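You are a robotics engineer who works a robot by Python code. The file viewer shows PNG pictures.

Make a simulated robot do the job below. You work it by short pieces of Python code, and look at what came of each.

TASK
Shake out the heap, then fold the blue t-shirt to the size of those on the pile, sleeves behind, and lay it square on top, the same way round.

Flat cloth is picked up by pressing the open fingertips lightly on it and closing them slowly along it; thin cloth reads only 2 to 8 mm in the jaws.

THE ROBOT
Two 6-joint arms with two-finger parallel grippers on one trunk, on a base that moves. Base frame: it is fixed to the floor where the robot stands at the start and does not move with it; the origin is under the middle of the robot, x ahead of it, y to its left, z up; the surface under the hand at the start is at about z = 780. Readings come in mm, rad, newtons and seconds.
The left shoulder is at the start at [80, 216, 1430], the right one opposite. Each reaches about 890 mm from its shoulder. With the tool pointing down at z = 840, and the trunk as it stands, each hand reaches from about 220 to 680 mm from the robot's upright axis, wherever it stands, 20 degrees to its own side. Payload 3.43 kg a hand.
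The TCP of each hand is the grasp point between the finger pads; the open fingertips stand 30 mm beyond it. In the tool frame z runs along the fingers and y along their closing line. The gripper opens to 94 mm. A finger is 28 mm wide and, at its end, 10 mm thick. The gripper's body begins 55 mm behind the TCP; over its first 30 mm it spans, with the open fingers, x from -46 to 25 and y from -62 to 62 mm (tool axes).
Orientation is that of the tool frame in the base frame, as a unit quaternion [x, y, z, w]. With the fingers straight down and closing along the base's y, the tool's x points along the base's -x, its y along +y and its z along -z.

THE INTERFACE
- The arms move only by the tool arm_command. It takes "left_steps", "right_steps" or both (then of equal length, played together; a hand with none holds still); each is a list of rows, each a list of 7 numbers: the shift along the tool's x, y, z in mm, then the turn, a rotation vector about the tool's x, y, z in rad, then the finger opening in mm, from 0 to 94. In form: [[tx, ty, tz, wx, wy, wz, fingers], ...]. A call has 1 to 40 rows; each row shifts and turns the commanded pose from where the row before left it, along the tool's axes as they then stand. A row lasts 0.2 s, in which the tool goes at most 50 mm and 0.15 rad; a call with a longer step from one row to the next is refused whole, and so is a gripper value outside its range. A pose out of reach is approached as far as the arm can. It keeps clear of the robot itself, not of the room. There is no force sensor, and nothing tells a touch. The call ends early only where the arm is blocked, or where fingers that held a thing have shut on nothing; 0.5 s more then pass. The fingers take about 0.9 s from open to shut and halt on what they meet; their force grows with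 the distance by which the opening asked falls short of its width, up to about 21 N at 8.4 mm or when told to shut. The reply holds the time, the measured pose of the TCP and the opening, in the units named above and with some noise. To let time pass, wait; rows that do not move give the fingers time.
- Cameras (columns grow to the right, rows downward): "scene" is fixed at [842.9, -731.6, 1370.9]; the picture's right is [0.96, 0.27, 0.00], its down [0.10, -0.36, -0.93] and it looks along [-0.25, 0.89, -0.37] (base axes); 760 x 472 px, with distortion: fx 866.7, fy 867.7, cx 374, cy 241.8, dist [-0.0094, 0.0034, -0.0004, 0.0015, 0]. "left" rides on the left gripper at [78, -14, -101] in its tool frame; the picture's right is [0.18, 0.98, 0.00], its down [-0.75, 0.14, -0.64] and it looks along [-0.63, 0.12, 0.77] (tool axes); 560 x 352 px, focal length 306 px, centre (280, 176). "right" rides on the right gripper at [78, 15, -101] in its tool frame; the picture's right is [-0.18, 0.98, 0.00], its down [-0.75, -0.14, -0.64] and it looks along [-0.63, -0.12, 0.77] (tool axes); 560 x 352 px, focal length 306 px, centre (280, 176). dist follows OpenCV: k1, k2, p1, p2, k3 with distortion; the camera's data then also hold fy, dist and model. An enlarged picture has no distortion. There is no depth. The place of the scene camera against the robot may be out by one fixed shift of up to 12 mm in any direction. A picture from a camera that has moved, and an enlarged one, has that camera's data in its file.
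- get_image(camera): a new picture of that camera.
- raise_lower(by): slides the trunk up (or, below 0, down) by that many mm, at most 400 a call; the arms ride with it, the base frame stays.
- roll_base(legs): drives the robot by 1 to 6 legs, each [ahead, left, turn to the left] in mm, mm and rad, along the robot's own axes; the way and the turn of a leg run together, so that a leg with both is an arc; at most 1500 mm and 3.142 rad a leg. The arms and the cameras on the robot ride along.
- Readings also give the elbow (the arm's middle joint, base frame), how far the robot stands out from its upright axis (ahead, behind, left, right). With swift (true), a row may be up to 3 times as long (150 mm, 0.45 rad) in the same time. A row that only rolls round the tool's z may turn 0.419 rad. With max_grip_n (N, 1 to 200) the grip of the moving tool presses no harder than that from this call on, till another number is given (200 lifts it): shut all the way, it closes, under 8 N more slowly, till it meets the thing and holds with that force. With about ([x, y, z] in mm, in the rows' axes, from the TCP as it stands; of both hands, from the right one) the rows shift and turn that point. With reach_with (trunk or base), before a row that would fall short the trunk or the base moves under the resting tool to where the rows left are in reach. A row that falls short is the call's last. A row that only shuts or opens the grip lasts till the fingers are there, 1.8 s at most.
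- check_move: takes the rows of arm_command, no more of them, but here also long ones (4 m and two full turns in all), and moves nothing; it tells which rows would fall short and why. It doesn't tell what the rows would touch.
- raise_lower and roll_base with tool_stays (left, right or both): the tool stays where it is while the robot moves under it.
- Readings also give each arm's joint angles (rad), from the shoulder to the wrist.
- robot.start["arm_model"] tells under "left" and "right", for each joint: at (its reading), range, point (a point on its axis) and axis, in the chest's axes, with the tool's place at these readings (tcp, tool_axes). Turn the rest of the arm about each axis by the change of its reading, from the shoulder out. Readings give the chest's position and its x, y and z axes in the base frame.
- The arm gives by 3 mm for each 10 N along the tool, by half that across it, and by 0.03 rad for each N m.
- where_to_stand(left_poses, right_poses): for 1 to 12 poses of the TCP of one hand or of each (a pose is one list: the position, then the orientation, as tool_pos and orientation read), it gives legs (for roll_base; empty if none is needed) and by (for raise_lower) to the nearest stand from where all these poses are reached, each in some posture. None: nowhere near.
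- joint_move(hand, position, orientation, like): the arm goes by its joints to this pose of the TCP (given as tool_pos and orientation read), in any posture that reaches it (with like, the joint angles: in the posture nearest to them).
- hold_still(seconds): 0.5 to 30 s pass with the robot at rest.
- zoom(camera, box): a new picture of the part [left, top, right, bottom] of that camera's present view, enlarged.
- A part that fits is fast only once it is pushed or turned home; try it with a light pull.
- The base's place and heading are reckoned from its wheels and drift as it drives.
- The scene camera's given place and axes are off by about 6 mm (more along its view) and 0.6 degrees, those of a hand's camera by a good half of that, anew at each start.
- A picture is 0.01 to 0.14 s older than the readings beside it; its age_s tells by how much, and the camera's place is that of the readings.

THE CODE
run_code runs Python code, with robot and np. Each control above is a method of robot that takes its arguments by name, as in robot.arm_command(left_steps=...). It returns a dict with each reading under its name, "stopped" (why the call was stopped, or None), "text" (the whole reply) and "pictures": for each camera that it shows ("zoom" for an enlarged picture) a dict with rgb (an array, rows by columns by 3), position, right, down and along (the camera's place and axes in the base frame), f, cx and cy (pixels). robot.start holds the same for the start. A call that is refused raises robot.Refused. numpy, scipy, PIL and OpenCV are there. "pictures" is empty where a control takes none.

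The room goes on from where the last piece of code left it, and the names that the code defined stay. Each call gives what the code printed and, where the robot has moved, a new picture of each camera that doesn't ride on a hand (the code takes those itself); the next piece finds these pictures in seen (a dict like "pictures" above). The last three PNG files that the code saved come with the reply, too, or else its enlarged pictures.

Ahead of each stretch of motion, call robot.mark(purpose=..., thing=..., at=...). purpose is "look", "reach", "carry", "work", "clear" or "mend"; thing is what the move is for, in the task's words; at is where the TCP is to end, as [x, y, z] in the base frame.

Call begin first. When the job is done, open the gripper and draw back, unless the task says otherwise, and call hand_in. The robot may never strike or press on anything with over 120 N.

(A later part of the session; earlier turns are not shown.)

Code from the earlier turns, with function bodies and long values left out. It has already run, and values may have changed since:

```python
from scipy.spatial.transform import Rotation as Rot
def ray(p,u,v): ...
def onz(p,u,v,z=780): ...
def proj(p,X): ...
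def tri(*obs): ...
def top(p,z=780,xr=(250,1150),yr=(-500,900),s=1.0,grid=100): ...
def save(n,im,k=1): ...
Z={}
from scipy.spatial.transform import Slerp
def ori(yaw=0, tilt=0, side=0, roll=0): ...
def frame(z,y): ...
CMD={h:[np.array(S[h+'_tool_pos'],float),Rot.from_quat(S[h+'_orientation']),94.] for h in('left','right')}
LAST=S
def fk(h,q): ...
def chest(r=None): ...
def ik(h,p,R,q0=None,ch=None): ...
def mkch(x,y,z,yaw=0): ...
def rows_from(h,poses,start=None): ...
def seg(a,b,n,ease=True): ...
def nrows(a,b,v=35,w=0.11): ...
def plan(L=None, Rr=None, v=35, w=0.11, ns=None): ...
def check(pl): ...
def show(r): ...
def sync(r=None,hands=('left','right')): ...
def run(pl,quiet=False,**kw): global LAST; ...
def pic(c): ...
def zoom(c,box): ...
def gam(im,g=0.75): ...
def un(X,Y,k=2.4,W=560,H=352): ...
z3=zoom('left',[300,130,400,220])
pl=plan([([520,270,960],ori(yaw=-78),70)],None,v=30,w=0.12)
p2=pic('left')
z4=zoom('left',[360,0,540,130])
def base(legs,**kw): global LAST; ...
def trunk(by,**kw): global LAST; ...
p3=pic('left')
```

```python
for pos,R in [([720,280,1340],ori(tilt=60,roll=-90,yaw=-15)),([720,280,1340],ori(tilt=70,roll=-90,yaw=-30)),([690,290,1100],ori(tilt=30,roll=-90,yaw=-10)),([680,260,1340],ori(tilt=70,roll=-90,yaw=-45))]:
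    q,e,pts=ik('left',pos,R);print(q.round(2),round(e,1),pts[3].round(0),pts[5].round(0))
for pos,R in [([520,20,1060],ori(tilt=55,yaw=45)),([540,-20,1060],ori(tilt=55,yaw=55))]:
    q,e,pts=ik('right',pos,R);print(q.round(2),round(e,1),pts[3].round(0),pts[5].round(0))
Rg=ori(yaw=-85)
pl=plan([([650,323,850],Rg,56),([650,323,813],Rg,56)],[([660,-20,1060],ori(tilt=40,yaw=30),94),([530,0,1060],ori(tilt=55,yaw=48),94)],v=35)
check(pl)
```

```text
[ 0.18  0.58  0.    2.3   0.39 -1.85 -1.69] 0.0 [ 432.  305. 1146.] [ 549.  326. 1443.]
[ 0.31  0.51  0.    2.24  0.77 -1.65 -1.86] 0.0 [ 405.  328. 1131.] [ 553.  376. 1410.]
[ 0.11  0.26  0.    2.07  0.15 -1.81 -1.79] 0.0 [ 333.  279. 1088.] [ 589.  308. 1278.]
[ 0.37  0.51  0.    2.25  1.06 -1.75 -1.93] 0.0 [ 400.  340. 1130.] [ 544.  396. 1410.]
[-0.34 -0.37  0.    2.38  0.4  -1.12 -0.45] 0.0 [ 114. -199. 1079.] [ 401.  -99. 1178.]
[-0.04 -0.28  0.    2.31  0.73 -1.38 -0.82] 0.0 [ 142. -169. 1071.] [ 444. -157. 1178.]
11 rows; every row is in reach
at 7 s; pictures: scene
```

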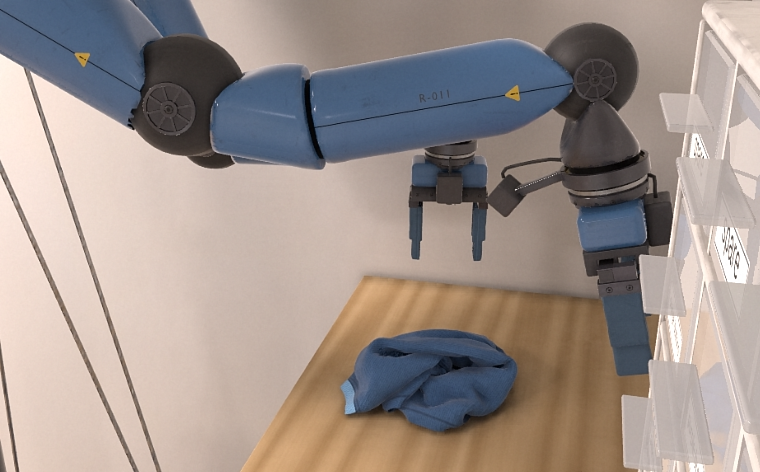

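```python
def path(h,wps,n=None,v=35,w=0.11,start=None,smooth=1,ease=0.6):
    W=[list(start or CMD[h])]
    for p,R,g in wps: W.append([np.array(p,float) if p is not None else W[-1][0],R if R is not None else W[-1][1],g if g is not None else W[-1][2]])
    d=[max(np.linalg.norm(b[0]-a[0])/v,(a[1].inv()*b[1]).magnitude()/w,abs(b[2]-a[2])/25,1e-3) for a,b in zip(W,W[1:])]
    T=np.r_[0,np.cumsum(d)]
    if n is None: n=max(1,int(np.ceil(T[-1])))
    t=np.arange(1,n+1)/n
    if n>3: t=(1-ease)*t+ease*(0.5-0.5*np.cos(np.pi*t))
    t=np.clip(t*T[-1],0,T[-1]);sl=Slerp(T,Rot.concatenate([x[1] for x in W]))
    Pp=np.array([[np.interp(s,T,[x[0][k] for x in W]) for k in range(3)] for s in t])
    return [[Pp[i],sl(t[i]),float(np.interp(t[i],T,[x[2] for x in W]))] for i in range(n)]
def both(L,Rr,n=None,**k):
    n=n or max(len(path('left',L,**k)),len(path('right',Rr,**k)))
    return {'left':path('left',L,n=n,**k),'right':path('right',Rr,n=n,**k)}
def close(hs,n=6,to=0,**kw):
    pl={h:[[CMD[h][0],CMD[h][1],CMD[h][2]+(to-CMD[h][2])*i/n] for i in range(1,n+1)]+[[CMD[h][0],CMD[h][1],to]] for h in hs}
    return run(pl,**kw)
pl=both([([650,323,860],Rg,56),([650,323,813],Rg,56)],[([530,0,1060],ori(tilt=55,yaw=48),94)],n=13)
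r=run(pl)
r=close(['left'])
p=pic('left');save('a',gam(p['rgb'])[::-1,::-1].copy(),2)
save('b',gam(zoom('scene',[325,280,535,445])['rgb']),1.5)
```

```text
t 10.4 stopped: None
left [649.8, 322.7, 816.0] err [-0.2 -0.3  3. ] 0.008 grip 55.8 q [0.133, 0.279, 0.0, 1.187, 0.003, -1.459, -1.614]
right [528.2, -0.3, 1061.0] err [-1.8 -0.3  1. ] 0.005 grip 94.0 q [-0.201, -0.347, 0.0, 2.36, 0.545, -1.21, -0.609]
base [123.6, 47.3, 0.002] chest [125.1, 48.1, 1429.5]
t 18.3 stopped: None
left [650.4, 322.6, 816.0] err [ 0.4 -0.4  3. ] 0.009 grip 6.3 q [0.133, 0.279, 0.0, 1.187, 0.003, -1.457, -1.614]
right [528.5, -0.6, 1060.7] err [-1.5 -0.6  0.7] 0.004 grip 94.0 q [-0.199, -0.347, 0.0, 2.36, 0.546, -1.21, -0.609]
base [123.7, 47.3, 0.002] chest [125.3, 48.2, 1429.4]
at 19 s; pictures: scene, a.png, b.png
```

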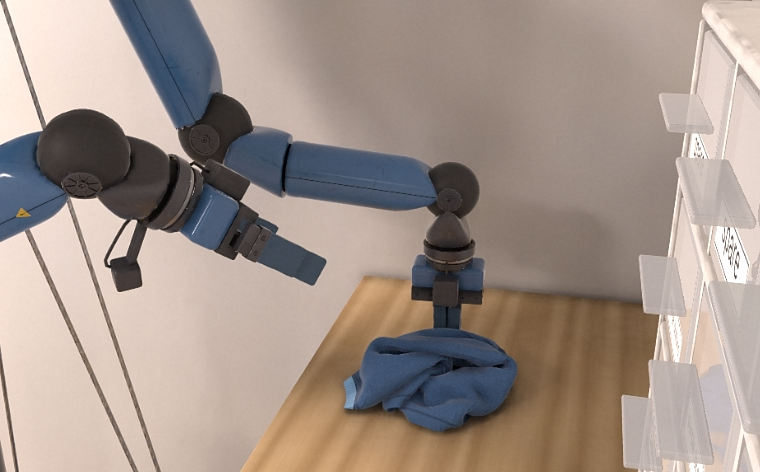

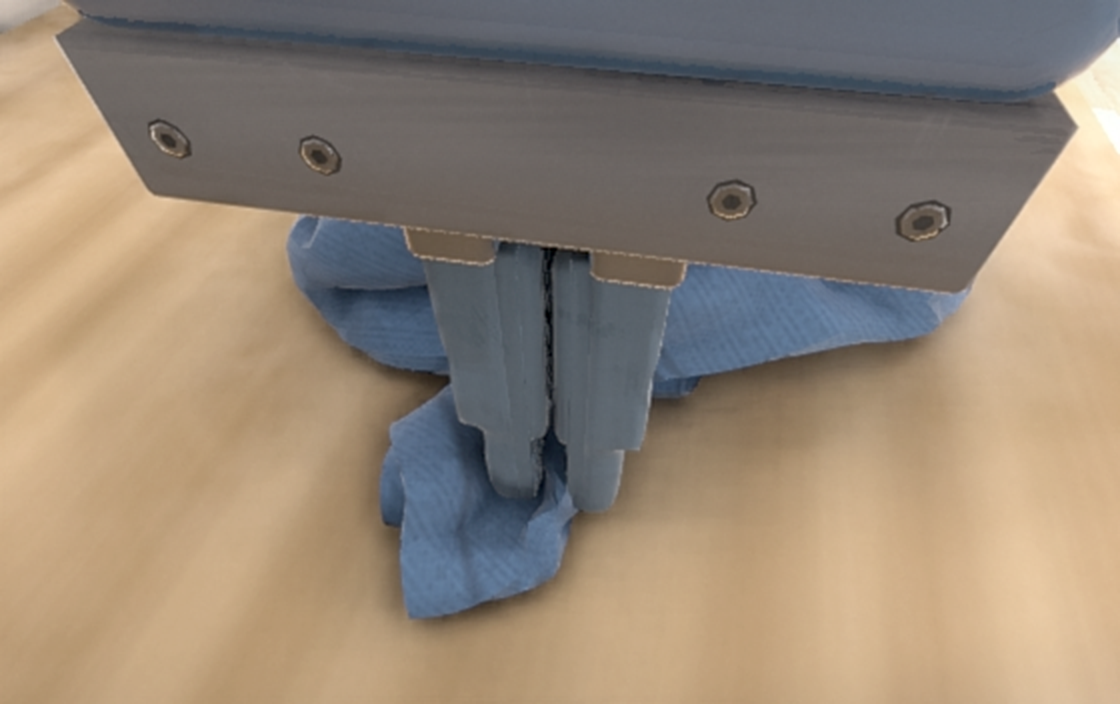

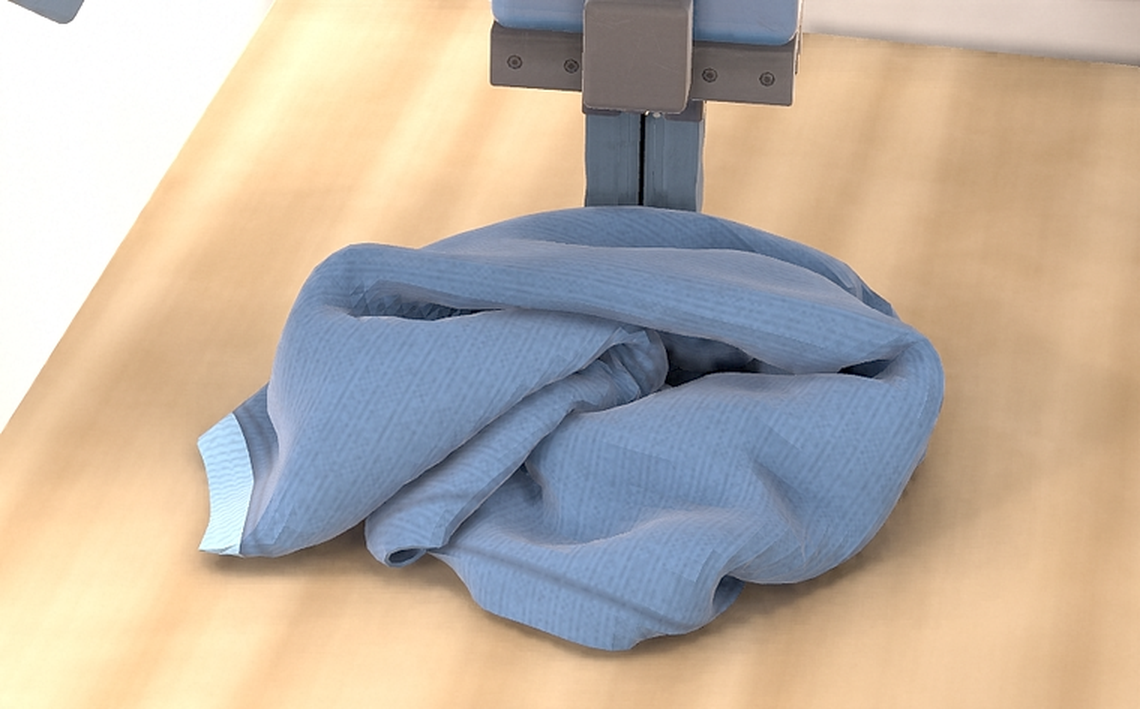

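```python
pl={'left':path('left',[([655,318,900],ori(roll=-86,tilt=3),0),([680,295,1100],ori(tilt=32,roll=-88,yaw=-10),0),([700,280,1345],ori(tilt=68,roll=-90,yaw=-25),0)],v=30)}
check(pl)
robot.mark(purpose='work',thing='blue t-shirt: lift the heap to shake it out',at=[700,280,1345])
r=run(pl)
Q={c:pic(c) for c in('left','right','scene')}
save('a',gam(Q['right']['rgb'])[::-1,::-1].copy(),2)
save('b',gam(Q['scene']['rgb']),2)
save('c',gam(Q['left']['rgb'])[::-1,::-1].copy(),1.5)
```

```text
18 rows; every row is in reach
t 22.6 stopped: None
left [699.5, 280.1, 1345.9] err [-0.5  0.1  0.9] 0.004 grip 4.9 q [0.291, 0.501, 0.0, 2.342, 0.675, -1.723, -1.77]
right [529.0, -0.4, 1060.4] err [-1.  -0.4  0.4] 0.004 grip 94.0 q [-0.199, -0.347, 0.0, 2.36, 0.546, -1.21, -0.609]
base [123.7, 47.3, 0.002] chest [126.0, 48.5, 1429.4]
at 23 s; pictures: scene, a.png, b.png, c.png
```

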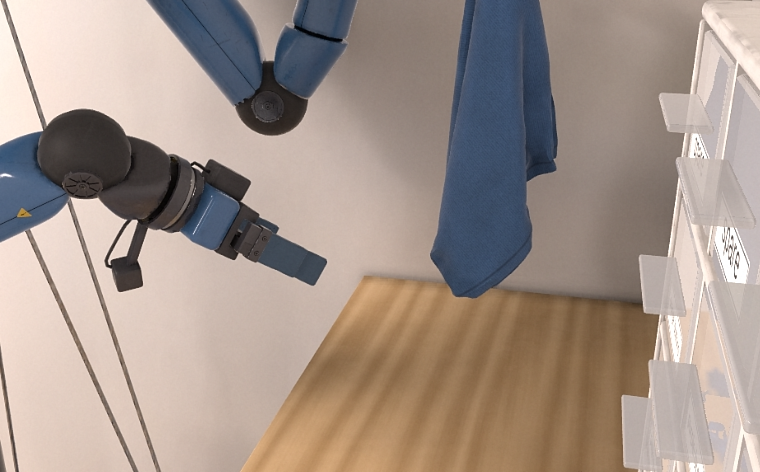

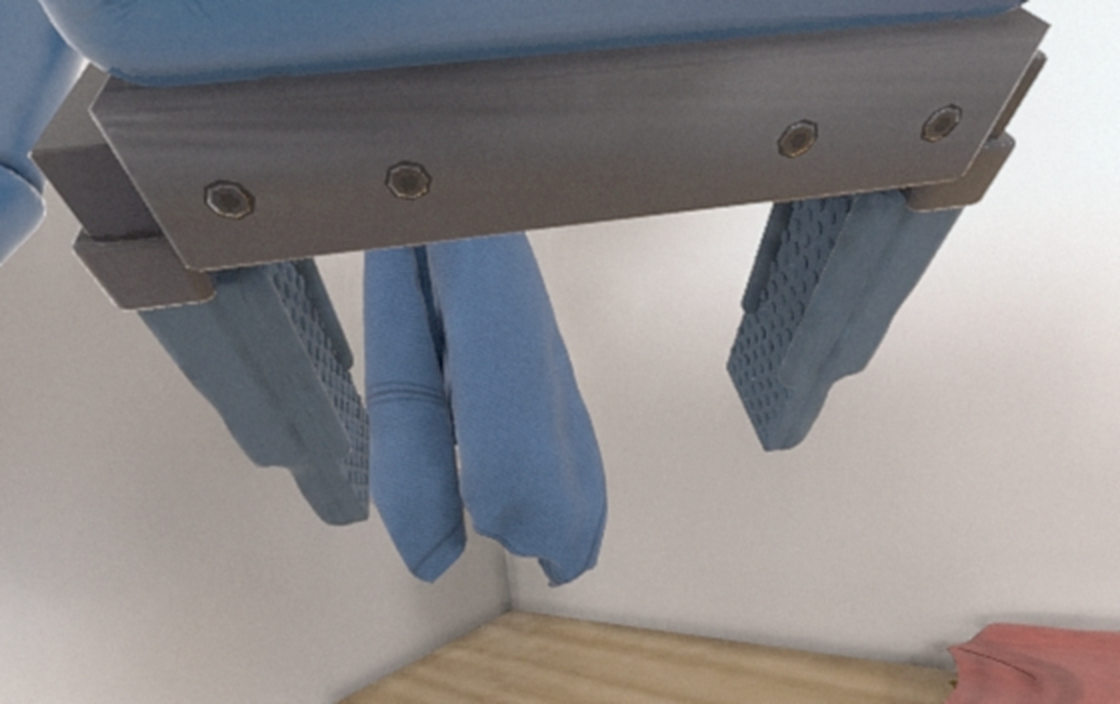

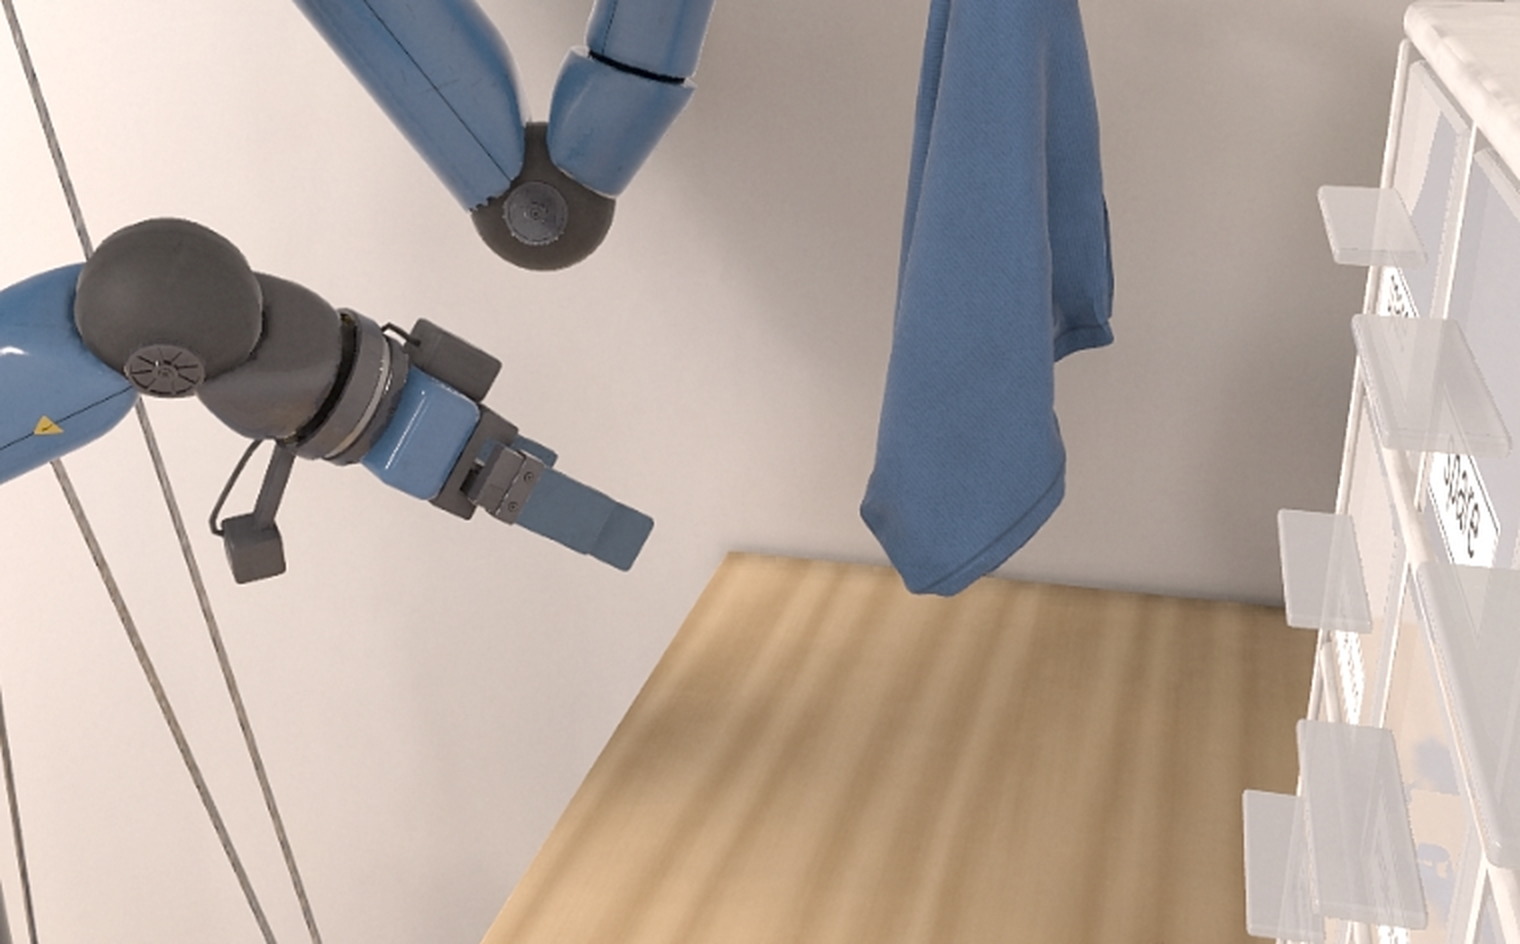

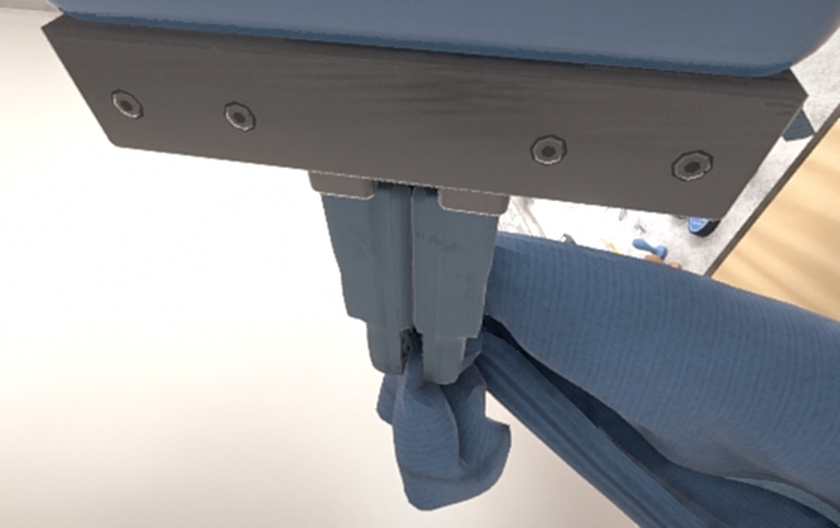

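```python
zr=zoom('right',[230,40,420,250]);save('a',gam(zr['rgb'],0.8)[::-1,::-1].copy(),2.5)
zs=zoom('scene',[380,0,620,310]);save('b',gam(zs['rgb'],0.8),2)
zr2=zoom('right',[300,50,400,190]);save('c',gam(zr2['rgb'],0.8)[::-1,::-1].copy(),2.5)
print(Q['right']['position'])
print('corner',onz(Q['right'],*un(512,611,2)))
print('hem low',tri((Q['right'],*un(555,585,2)),(Q['scene'],930/2,595/2)))
print('hem c',tri((Q['right'],*un(480,530,2)),(Q['scene'],862/2,512/2)))
```

```text
[ 431.2  -84.7 1054.6]
corner [1002.50246478  564.42808142  780.        ]
hem low (array([696.21836618, 172.96137131, 942.11889454]), [5.309626770273234, 5.309626770273138])
hem c (array([652.53258311, 180.67741165, 985.77916238]), [5.028699281174132, 5.028699281174371])
at 24 s; pictures: a.png, b.png, c.png
```

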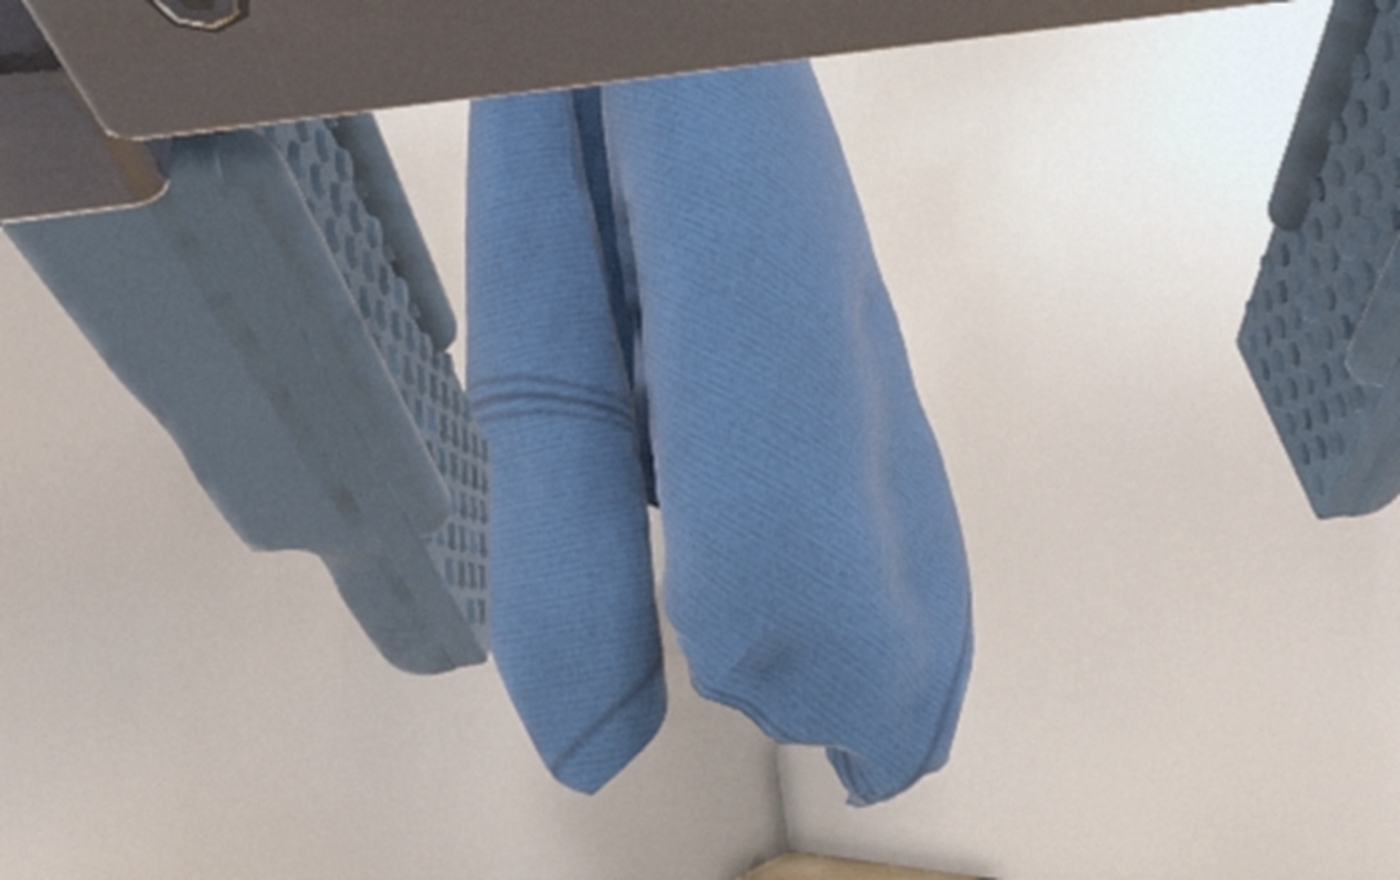

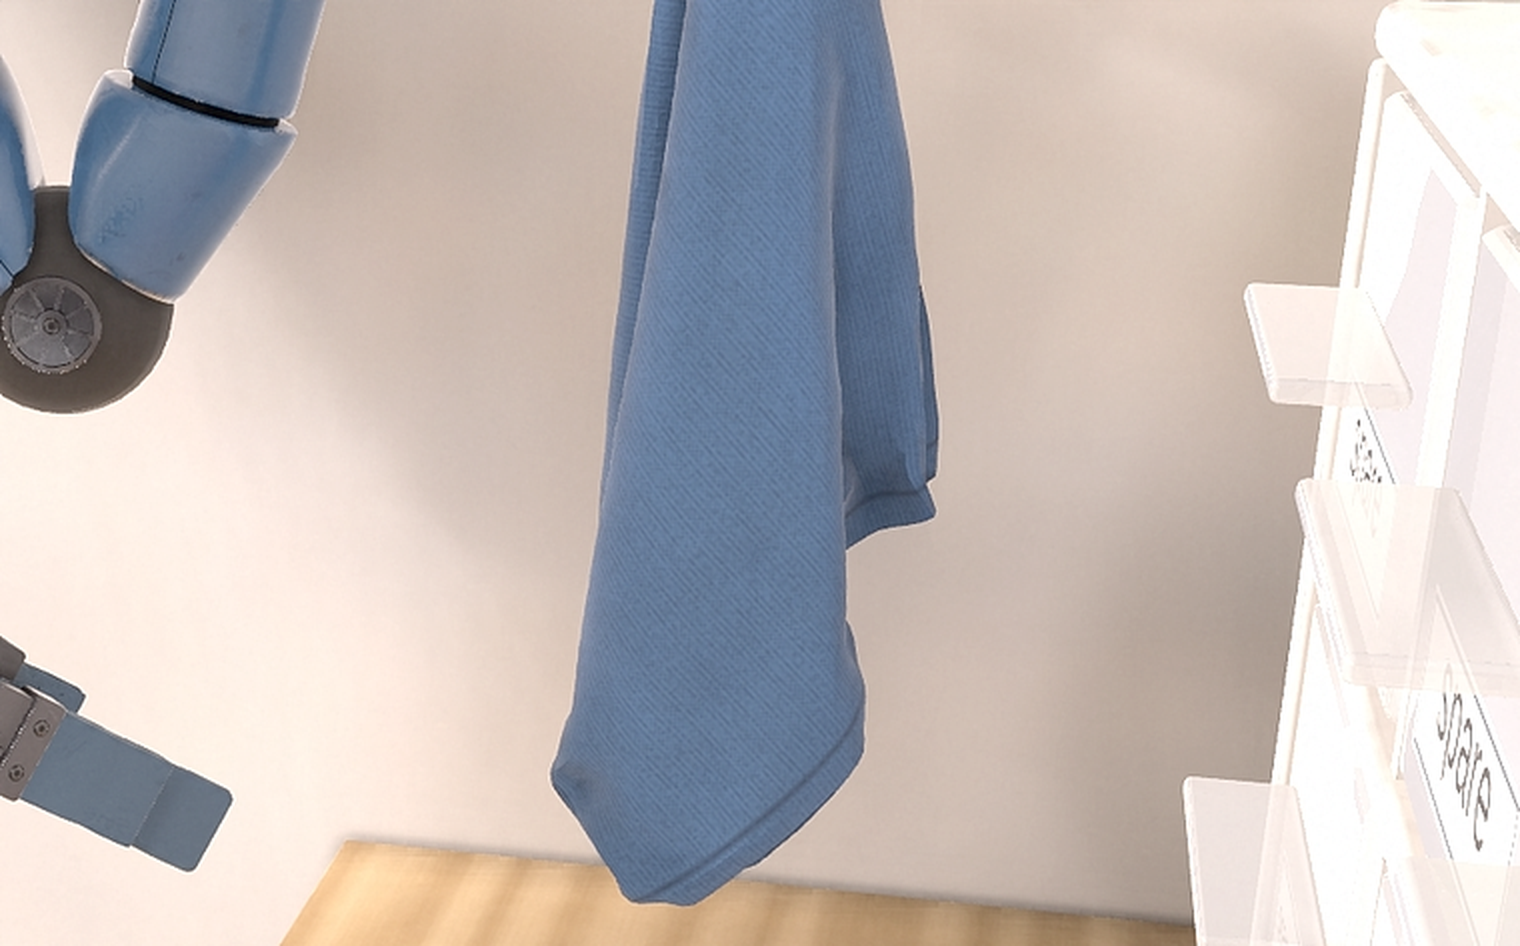

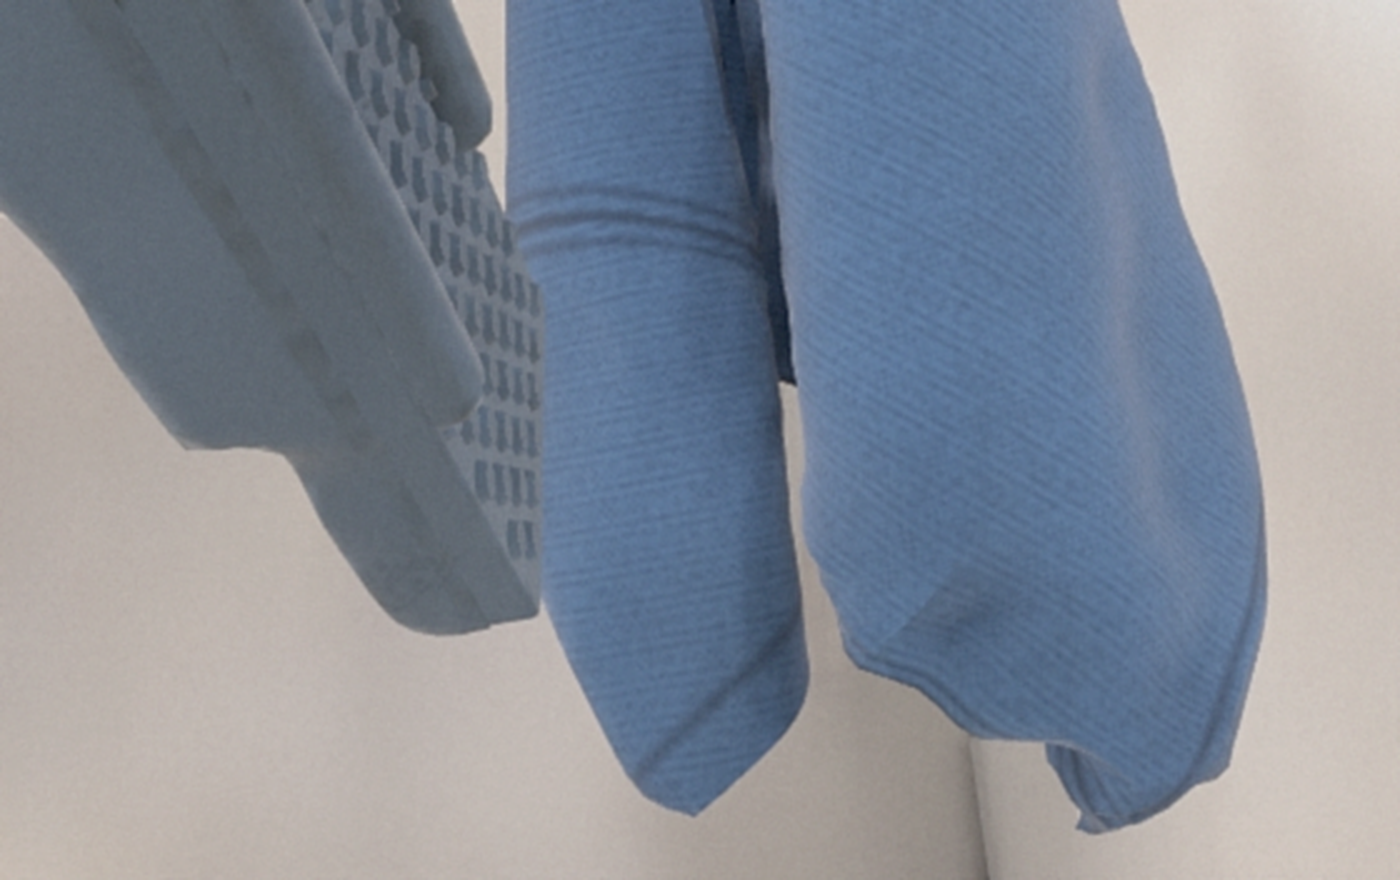

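```python
def clear(pl,step=3):
    # least distance between the two arms' link axes, and extremes toward the walls
    n=len(next(iter(pl.values())));q={h:None for h in CMD};out=[]
    for i in list(range(0,n,step))+[n-1]:
        S_={};er={}
        for h in CMD:
            p,R,g=pl[h][i] if h in pl else CMD[h]
            q[h],er[h],pts=ik(h,p,R,q[h]);sg=1 if h=='right' else -1
            cam=p+R.apply([85,15*sg,-105]);ch=[pts[1],pts[3],pts[4],pts[5],p+R.apply([0,0,-60])]
            X=[(a*(1-t)+b*t,48) for a,b in zip(ch,ch[1:]) for t in np.linspace(0,1,7)][:-3]
            X+=[(p+R.apply([-10,y,-70]),30) for y in(-38,0,38)]+[(p+R.apply([-35,0,-100]),25),(cam,24),(cam*.5+.5*(p+R.apply([0,0,-135])),12)]
            X+=[(p+R.apply([0,s*(g/2+7),zz]),14) for s in(-1,1) for zz in(-40,-15,16)]
            S_[h]=(np.array([x[0] for x in X]),np.array([x[1] for x in X]))
        (A,ra),(B,rb)=S_['left'],S_['right']
        D=np.linalg.norm(A[:,None]-B[None],axis=2)-ra[:,None]-rb[None]
        AB=np.r_[A,B];rr=np.r_[ra,rb];nf=np.r_[np.arange(len(A))<len(A)-6,np.arange(len(B))<len(B)-6]
        out.append([D.min(),(AB[:,0]+rr).max(),(AB[:,1]+rr).max(),(AB[nf,2]-rr[nf]).min(),er['left'],er['right']])
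    o=np.array(out);print('gap %.0f (at %d) xmax %.0f ymax %.0f zmin(body) %.0f ikerr %.1f %.1f'%(o[:,0].min(),o[:,0].argmin()*step,o[:,1].max(),o[:,2].max(),o[:,3].min(),o[:,4].max(),o[:,5].max()),q['left'].round(2),q['right'].round(2))
pl=both([([770,310,1385],ori(tilt=72,roll=-90,yaw=50),0)],[([610,90,1085],ori(tilt=62,yaw=55),70)],n=16)
clear(pl);check(pl)
```

```text
gap 85 (at 15) xmax 795 ymax 423 zmin(body) 1017 ikerr 0.0 0.0 [-0.23  0.73  0.    1.92 -1.02 -1.64 -1.14] [-0.35 -0.04  0.    2.1   0.59 -1.14 -0.59]
16 rows; every row is in reach
at 24 s; pictures: scene
```

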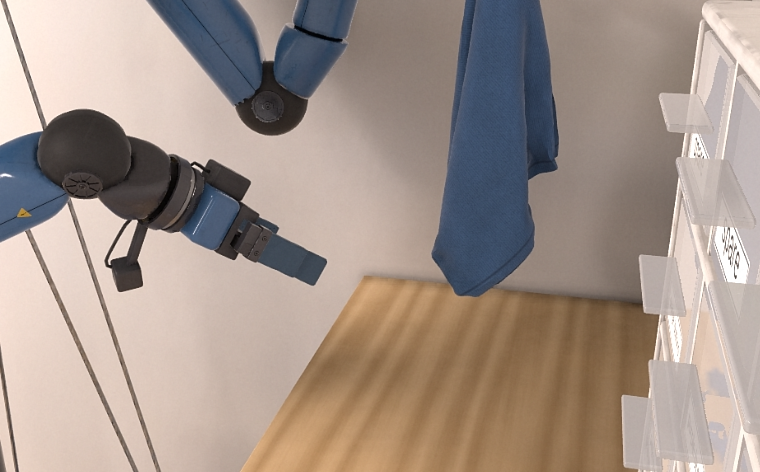

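```python
robot.mark(purpose='reach',thing='blue t-shirt, other shoulder',at=[610,90,1085])
r=run(pl)
Q2={c:pic(c) for c in('right','scene')}
save('a',gam(Q2['right']['rgb'])[::-1,::-1].copy(),2.4)
zs=zoom('scene',[400,0,680,280]);save('b',gam(zs['rgb'],0.8),2)
```

```text
t 28.4 stopped: None
left [769.1, 309.4, 1385.5] err [-0.9 -0.6  0.5] 0.001 grip 4.9 q [-0.234, 0.733, 0.0, 1.925, -1.023, -1.646, -1.141]
right [608.8, 89.5, 1085.5] err [-1.2 -0.5  0.5] 0.007 grip 68.9 q [-0.349, -0.044, 0.0, 2.105, 0.59, -1.145, -0.593]
base [123.7, 47.3, 0.002] chest [125.9, 48.4, 1429.4]
at 30 s; pictures: scene, a.png, b.png
```

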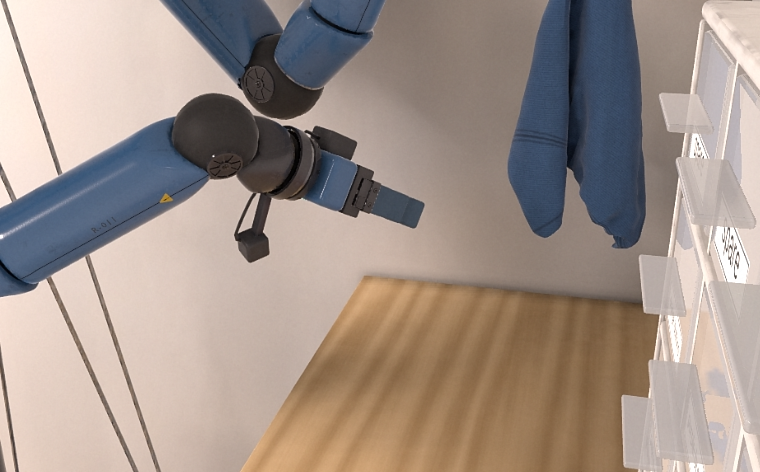

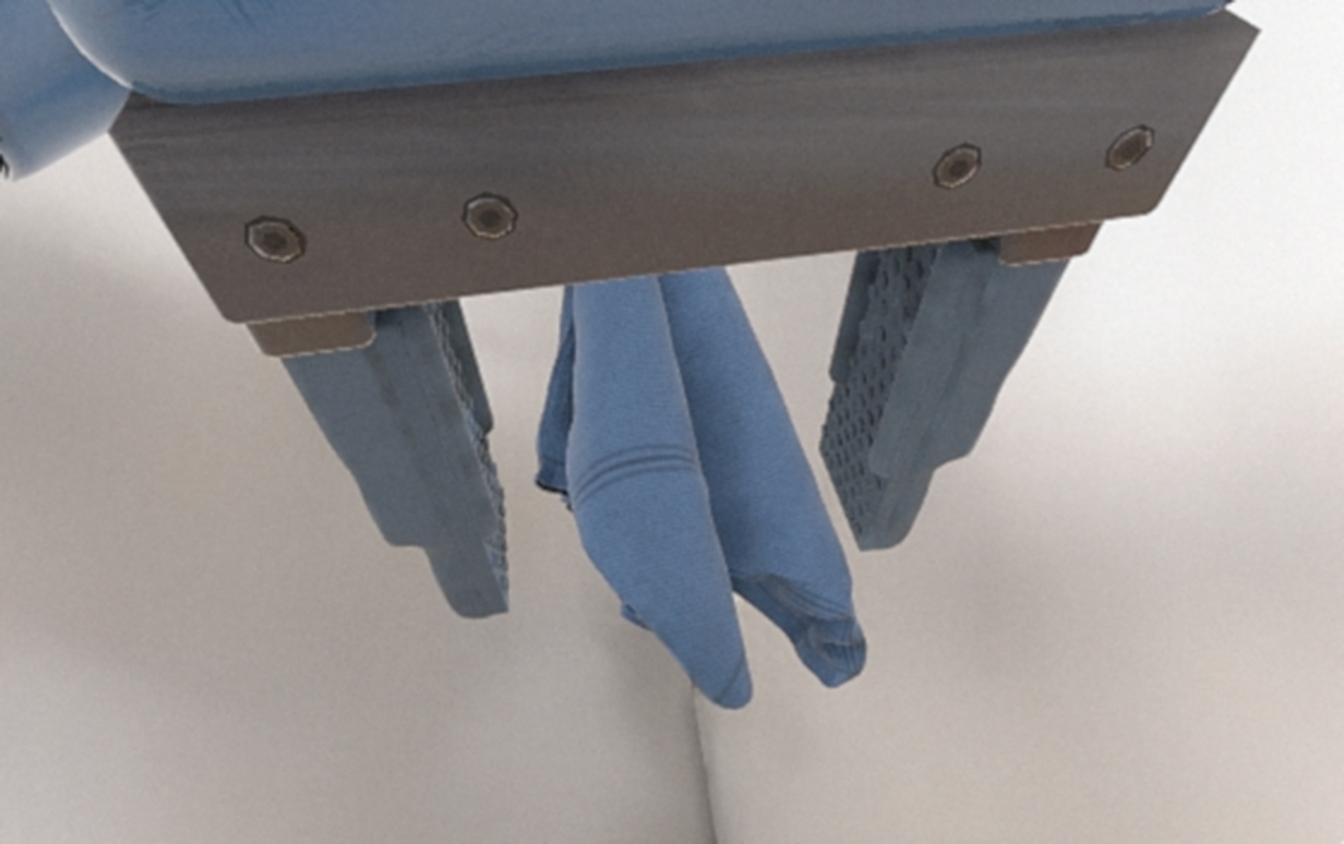

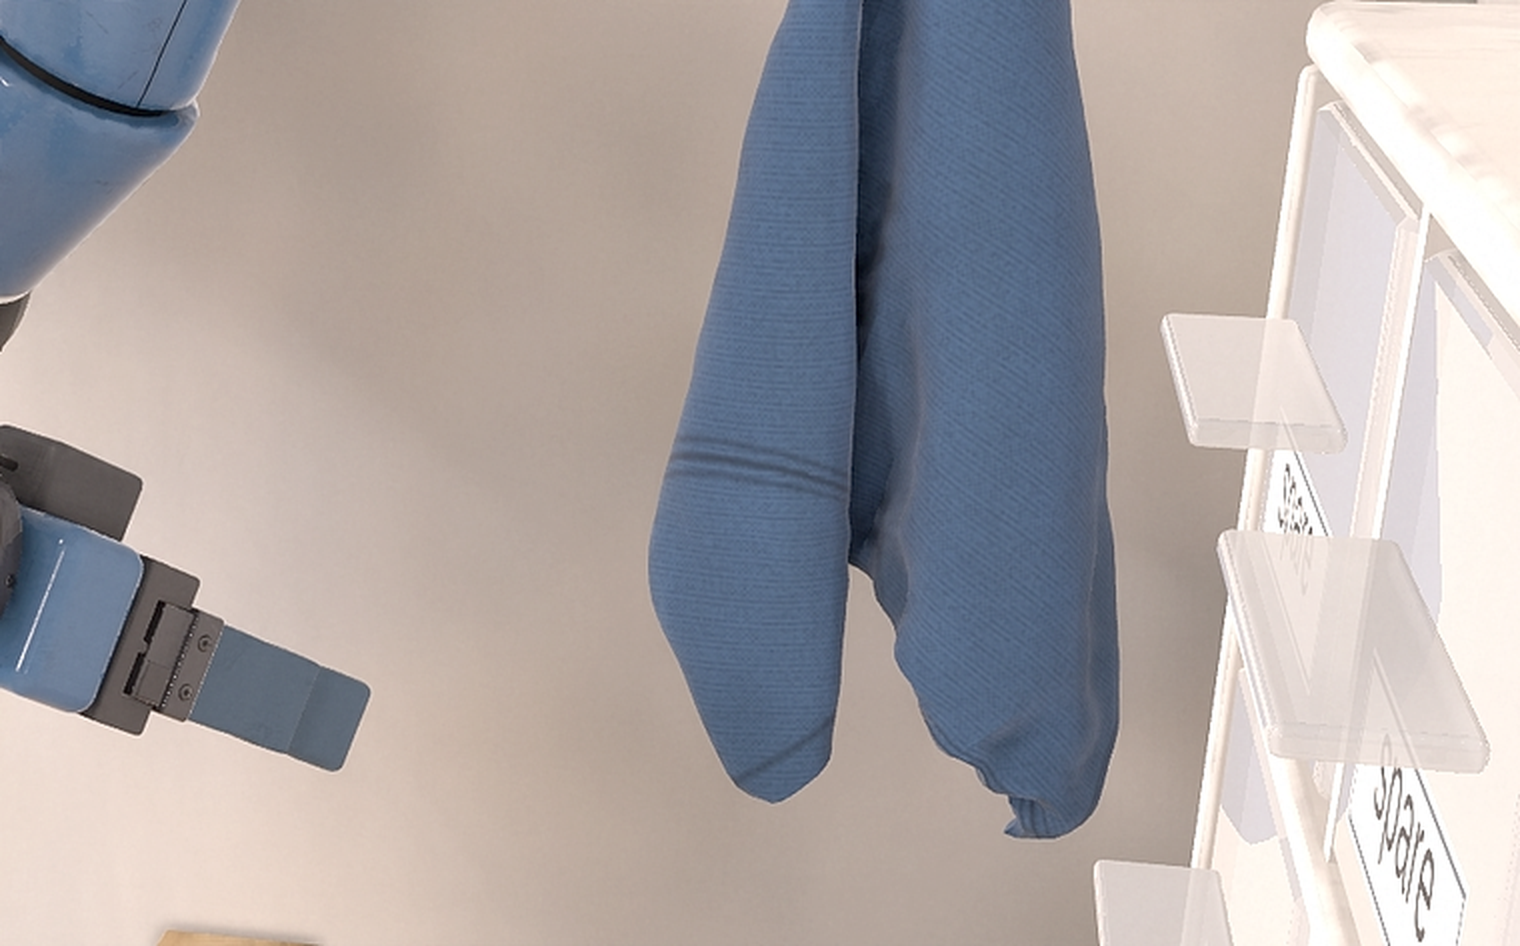

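```python
k=760/1520
print('tip',tri((Q2['right'],*un(735,708)),(zs,772*k,801*k)))
print('arm R',tri((Q2['right'],*un(698,465)),(zs,848*k,485*k)))
print('arm L',tri((Q2['right'],*un(573,495)),(zs,672*k,455*k)))
print('bulge',tri((Q2['right'],*un(590,555)),(zs,650*k,590*k)))
print('hem',tri((Q2['right'],*un(838,686)),(zs,1050*k,838*k)))
print('pit',tri((Q2['right'],*un(735,590)),(zs,850*k,565*k)))
L=[([740,250,1385],ori(tilt=78,roll=-90,yaw=-20),0),([680,190,1385],ori(tilt=85,roll=-90,yaw=-100),0)]
Rr=[([610,10,1085],ori(tilt=62,yaw=68),70),([640,-30,1085],ori(tilt=64,yaw=82),70)]
pl=both(L,Rr,n=26);clear(pl);check(pl)
```

```text
tip (array([773.79206848, 260.06938727, 991.43683923]), [4.637083588007553, 4.637083588007652])
arm R (array([ 788.19059249,  270.28409022, 1107.89680373]), [6.826890999702085, 6.8268909997020515])
arm L (array([ 725.45179318,  297.71736492, 1103.59796079]), [3.4502204670539274, 3.4502204670539087])
bulge (array([ 720.46778502,  276.92279722, 1066.30124036]), [10.790063075997884, 10.790063075997937])
hem (array([870.62657878, 276.57011417, 980.50342567]), [3.716458713682507, 3.716458713682559])
pit (array([ 795.89640156,  276.9759264 , 1058.95315536]), [11.806796448259883, 11.8067964482603])
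gap 89 (at 0) xmax 806 ymax 452 zmin(body) 1018 ikerr 0.0 0.0 [ 0.24  0.78  0.    1.61  1.82 -1.92 -2.3 ] [ 0.11  0.19  0.    1.79  1.14 -1.72 -1.18]
26 rows; every row is in reach
at 30 s; pictures: scene
```

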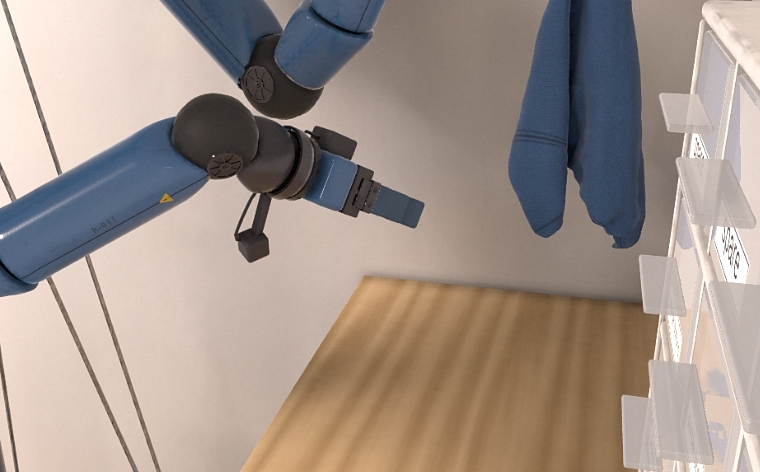

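```python
robot.mark(purpose='reach',thing='blue t-shirt, other shoulder',at=[640,-30,1085])
r=run(pl)
Q3={c:pic(c) for c in('right','scene')}
save('a',gam(Q3['right']['rgb'])[::-1,::-1].copy(),2.4)
zs=zoom('scene',[330,0,630,300]);save('b',gam(zs['rgb'],0.8),2)
```

```text
t 35.4 stopped: None
left [679.3, 189.8, 1385.6] err [-0.7 -0.2  0.6] 0.006 grip 4.9 q [0.244, 0.773, 0.0, 1.614, 1.827, -1.913, -2.295]
right [639.7, -30.0, 1085.5] err [-0.3  0.   0.5] 0.001 grip 68.9 q [0.11, 0.19, 0.0, 1.798, 1.143, -1.724, -1.18]
base [123.7, 47.3, 0.002] chest [126.1, 48.4, 1429.4]
at 36 s; pictures: scene, a.png, b.png
```

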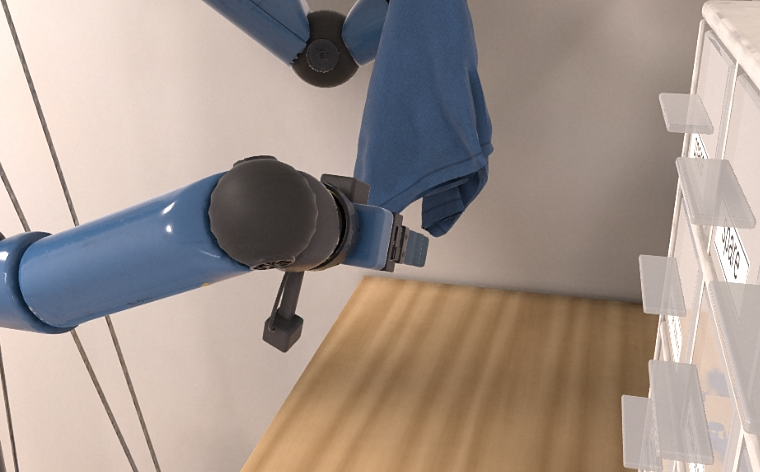

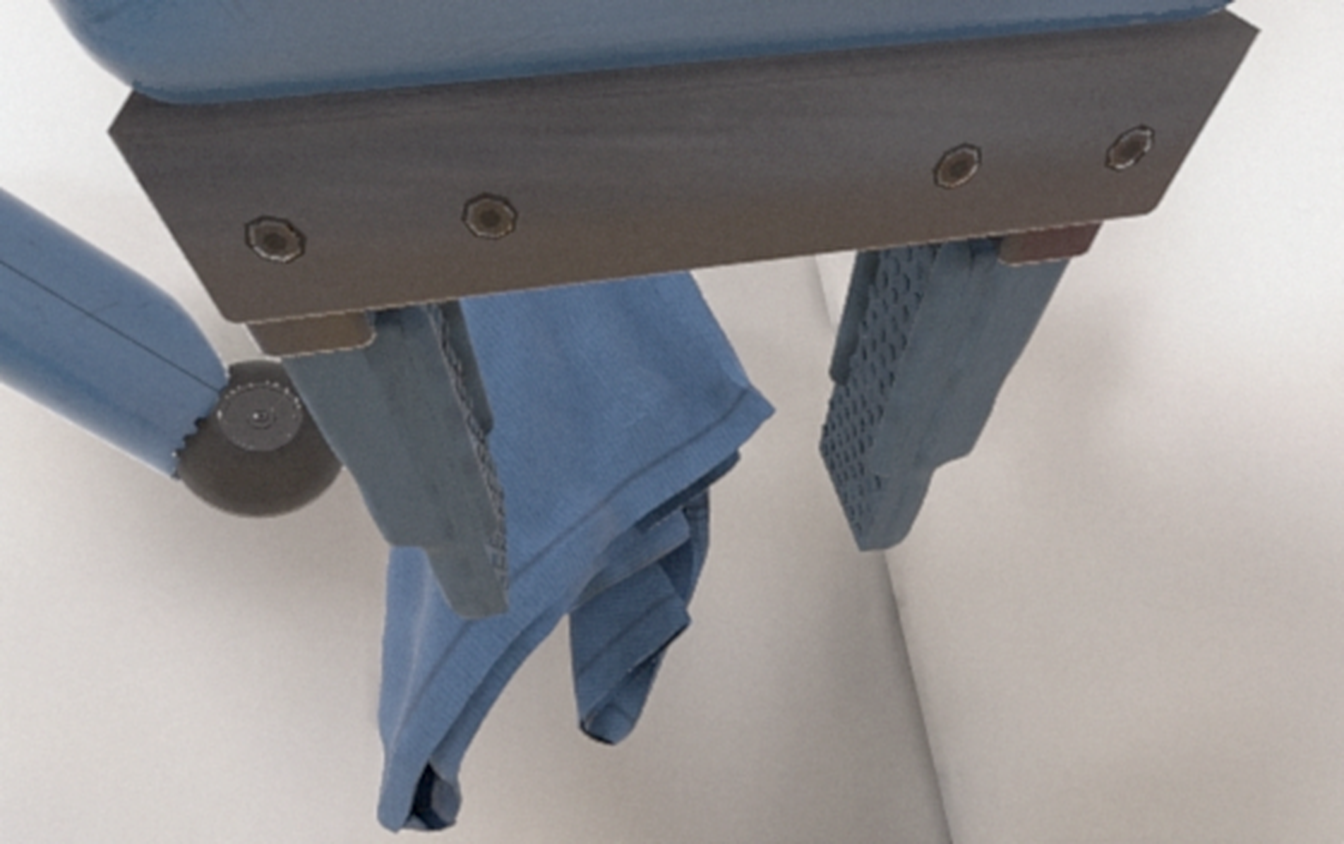

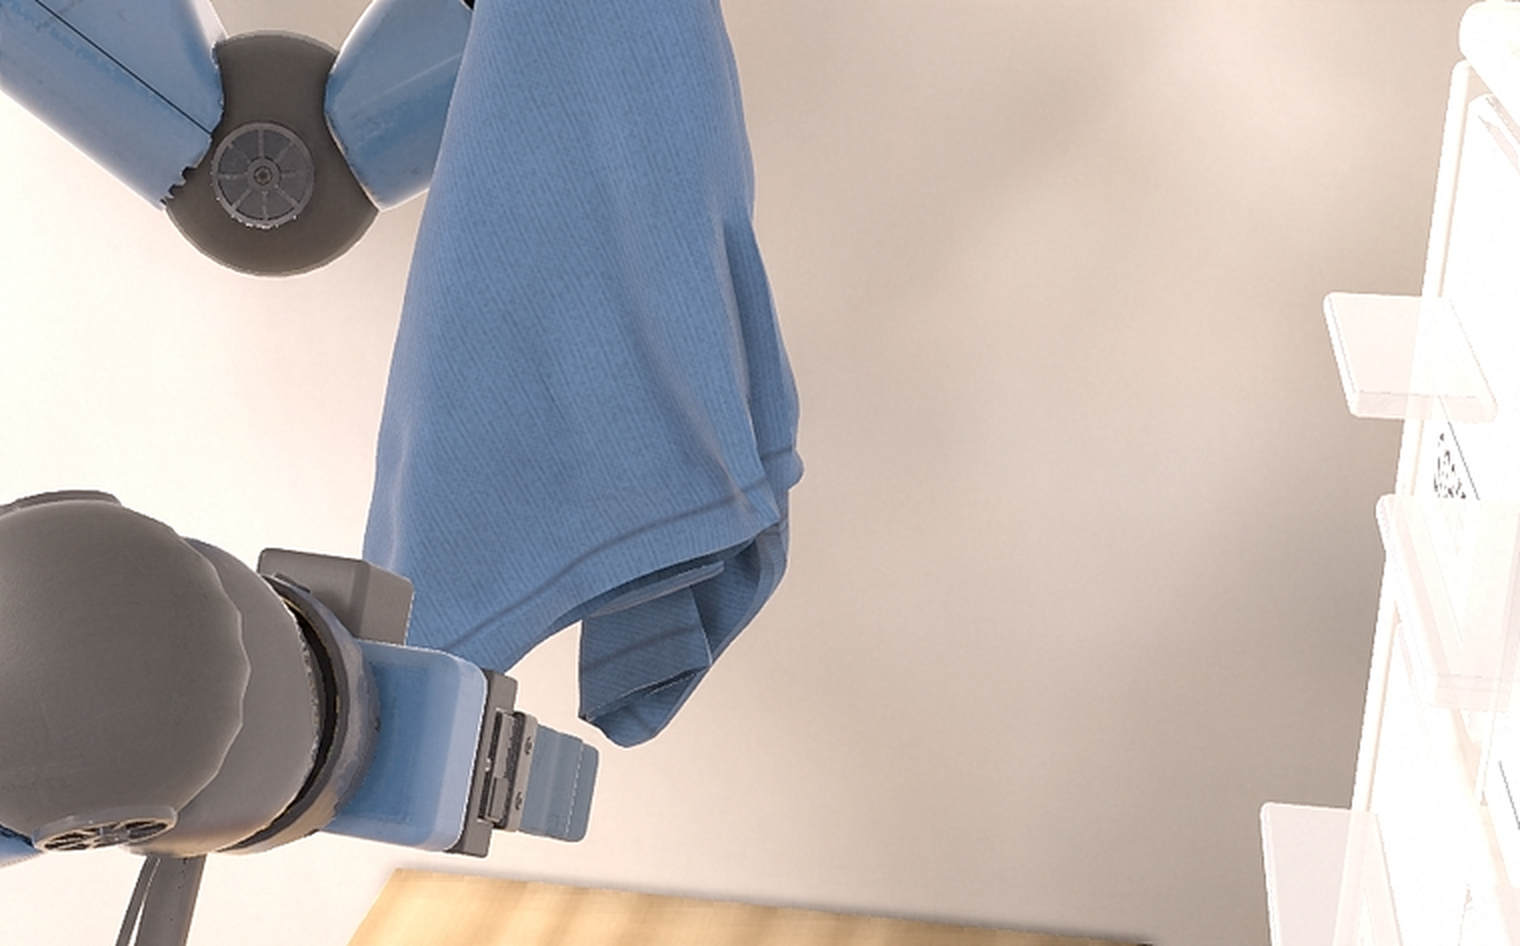

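```python
zr=zoom('right',[215,30,345,190]);save('a',gam(zr['rgb'],0.7)[::-1,::-1].copy(),2.5)
zs=zoom('scene',[400,125,520,245]);save('b',gam(zs['rgb'],0.7),2)
zr0=zoom('right',[300,0,440,150]);save('c',gam(zr0['rgb'],0.7)[::-1,::-1].copy(),2.5)
print(zr['position'])
```

```text
[ 606.3 -151.3 1059.7]
at 36 s; pictures: a.png, b.png, c.png
```

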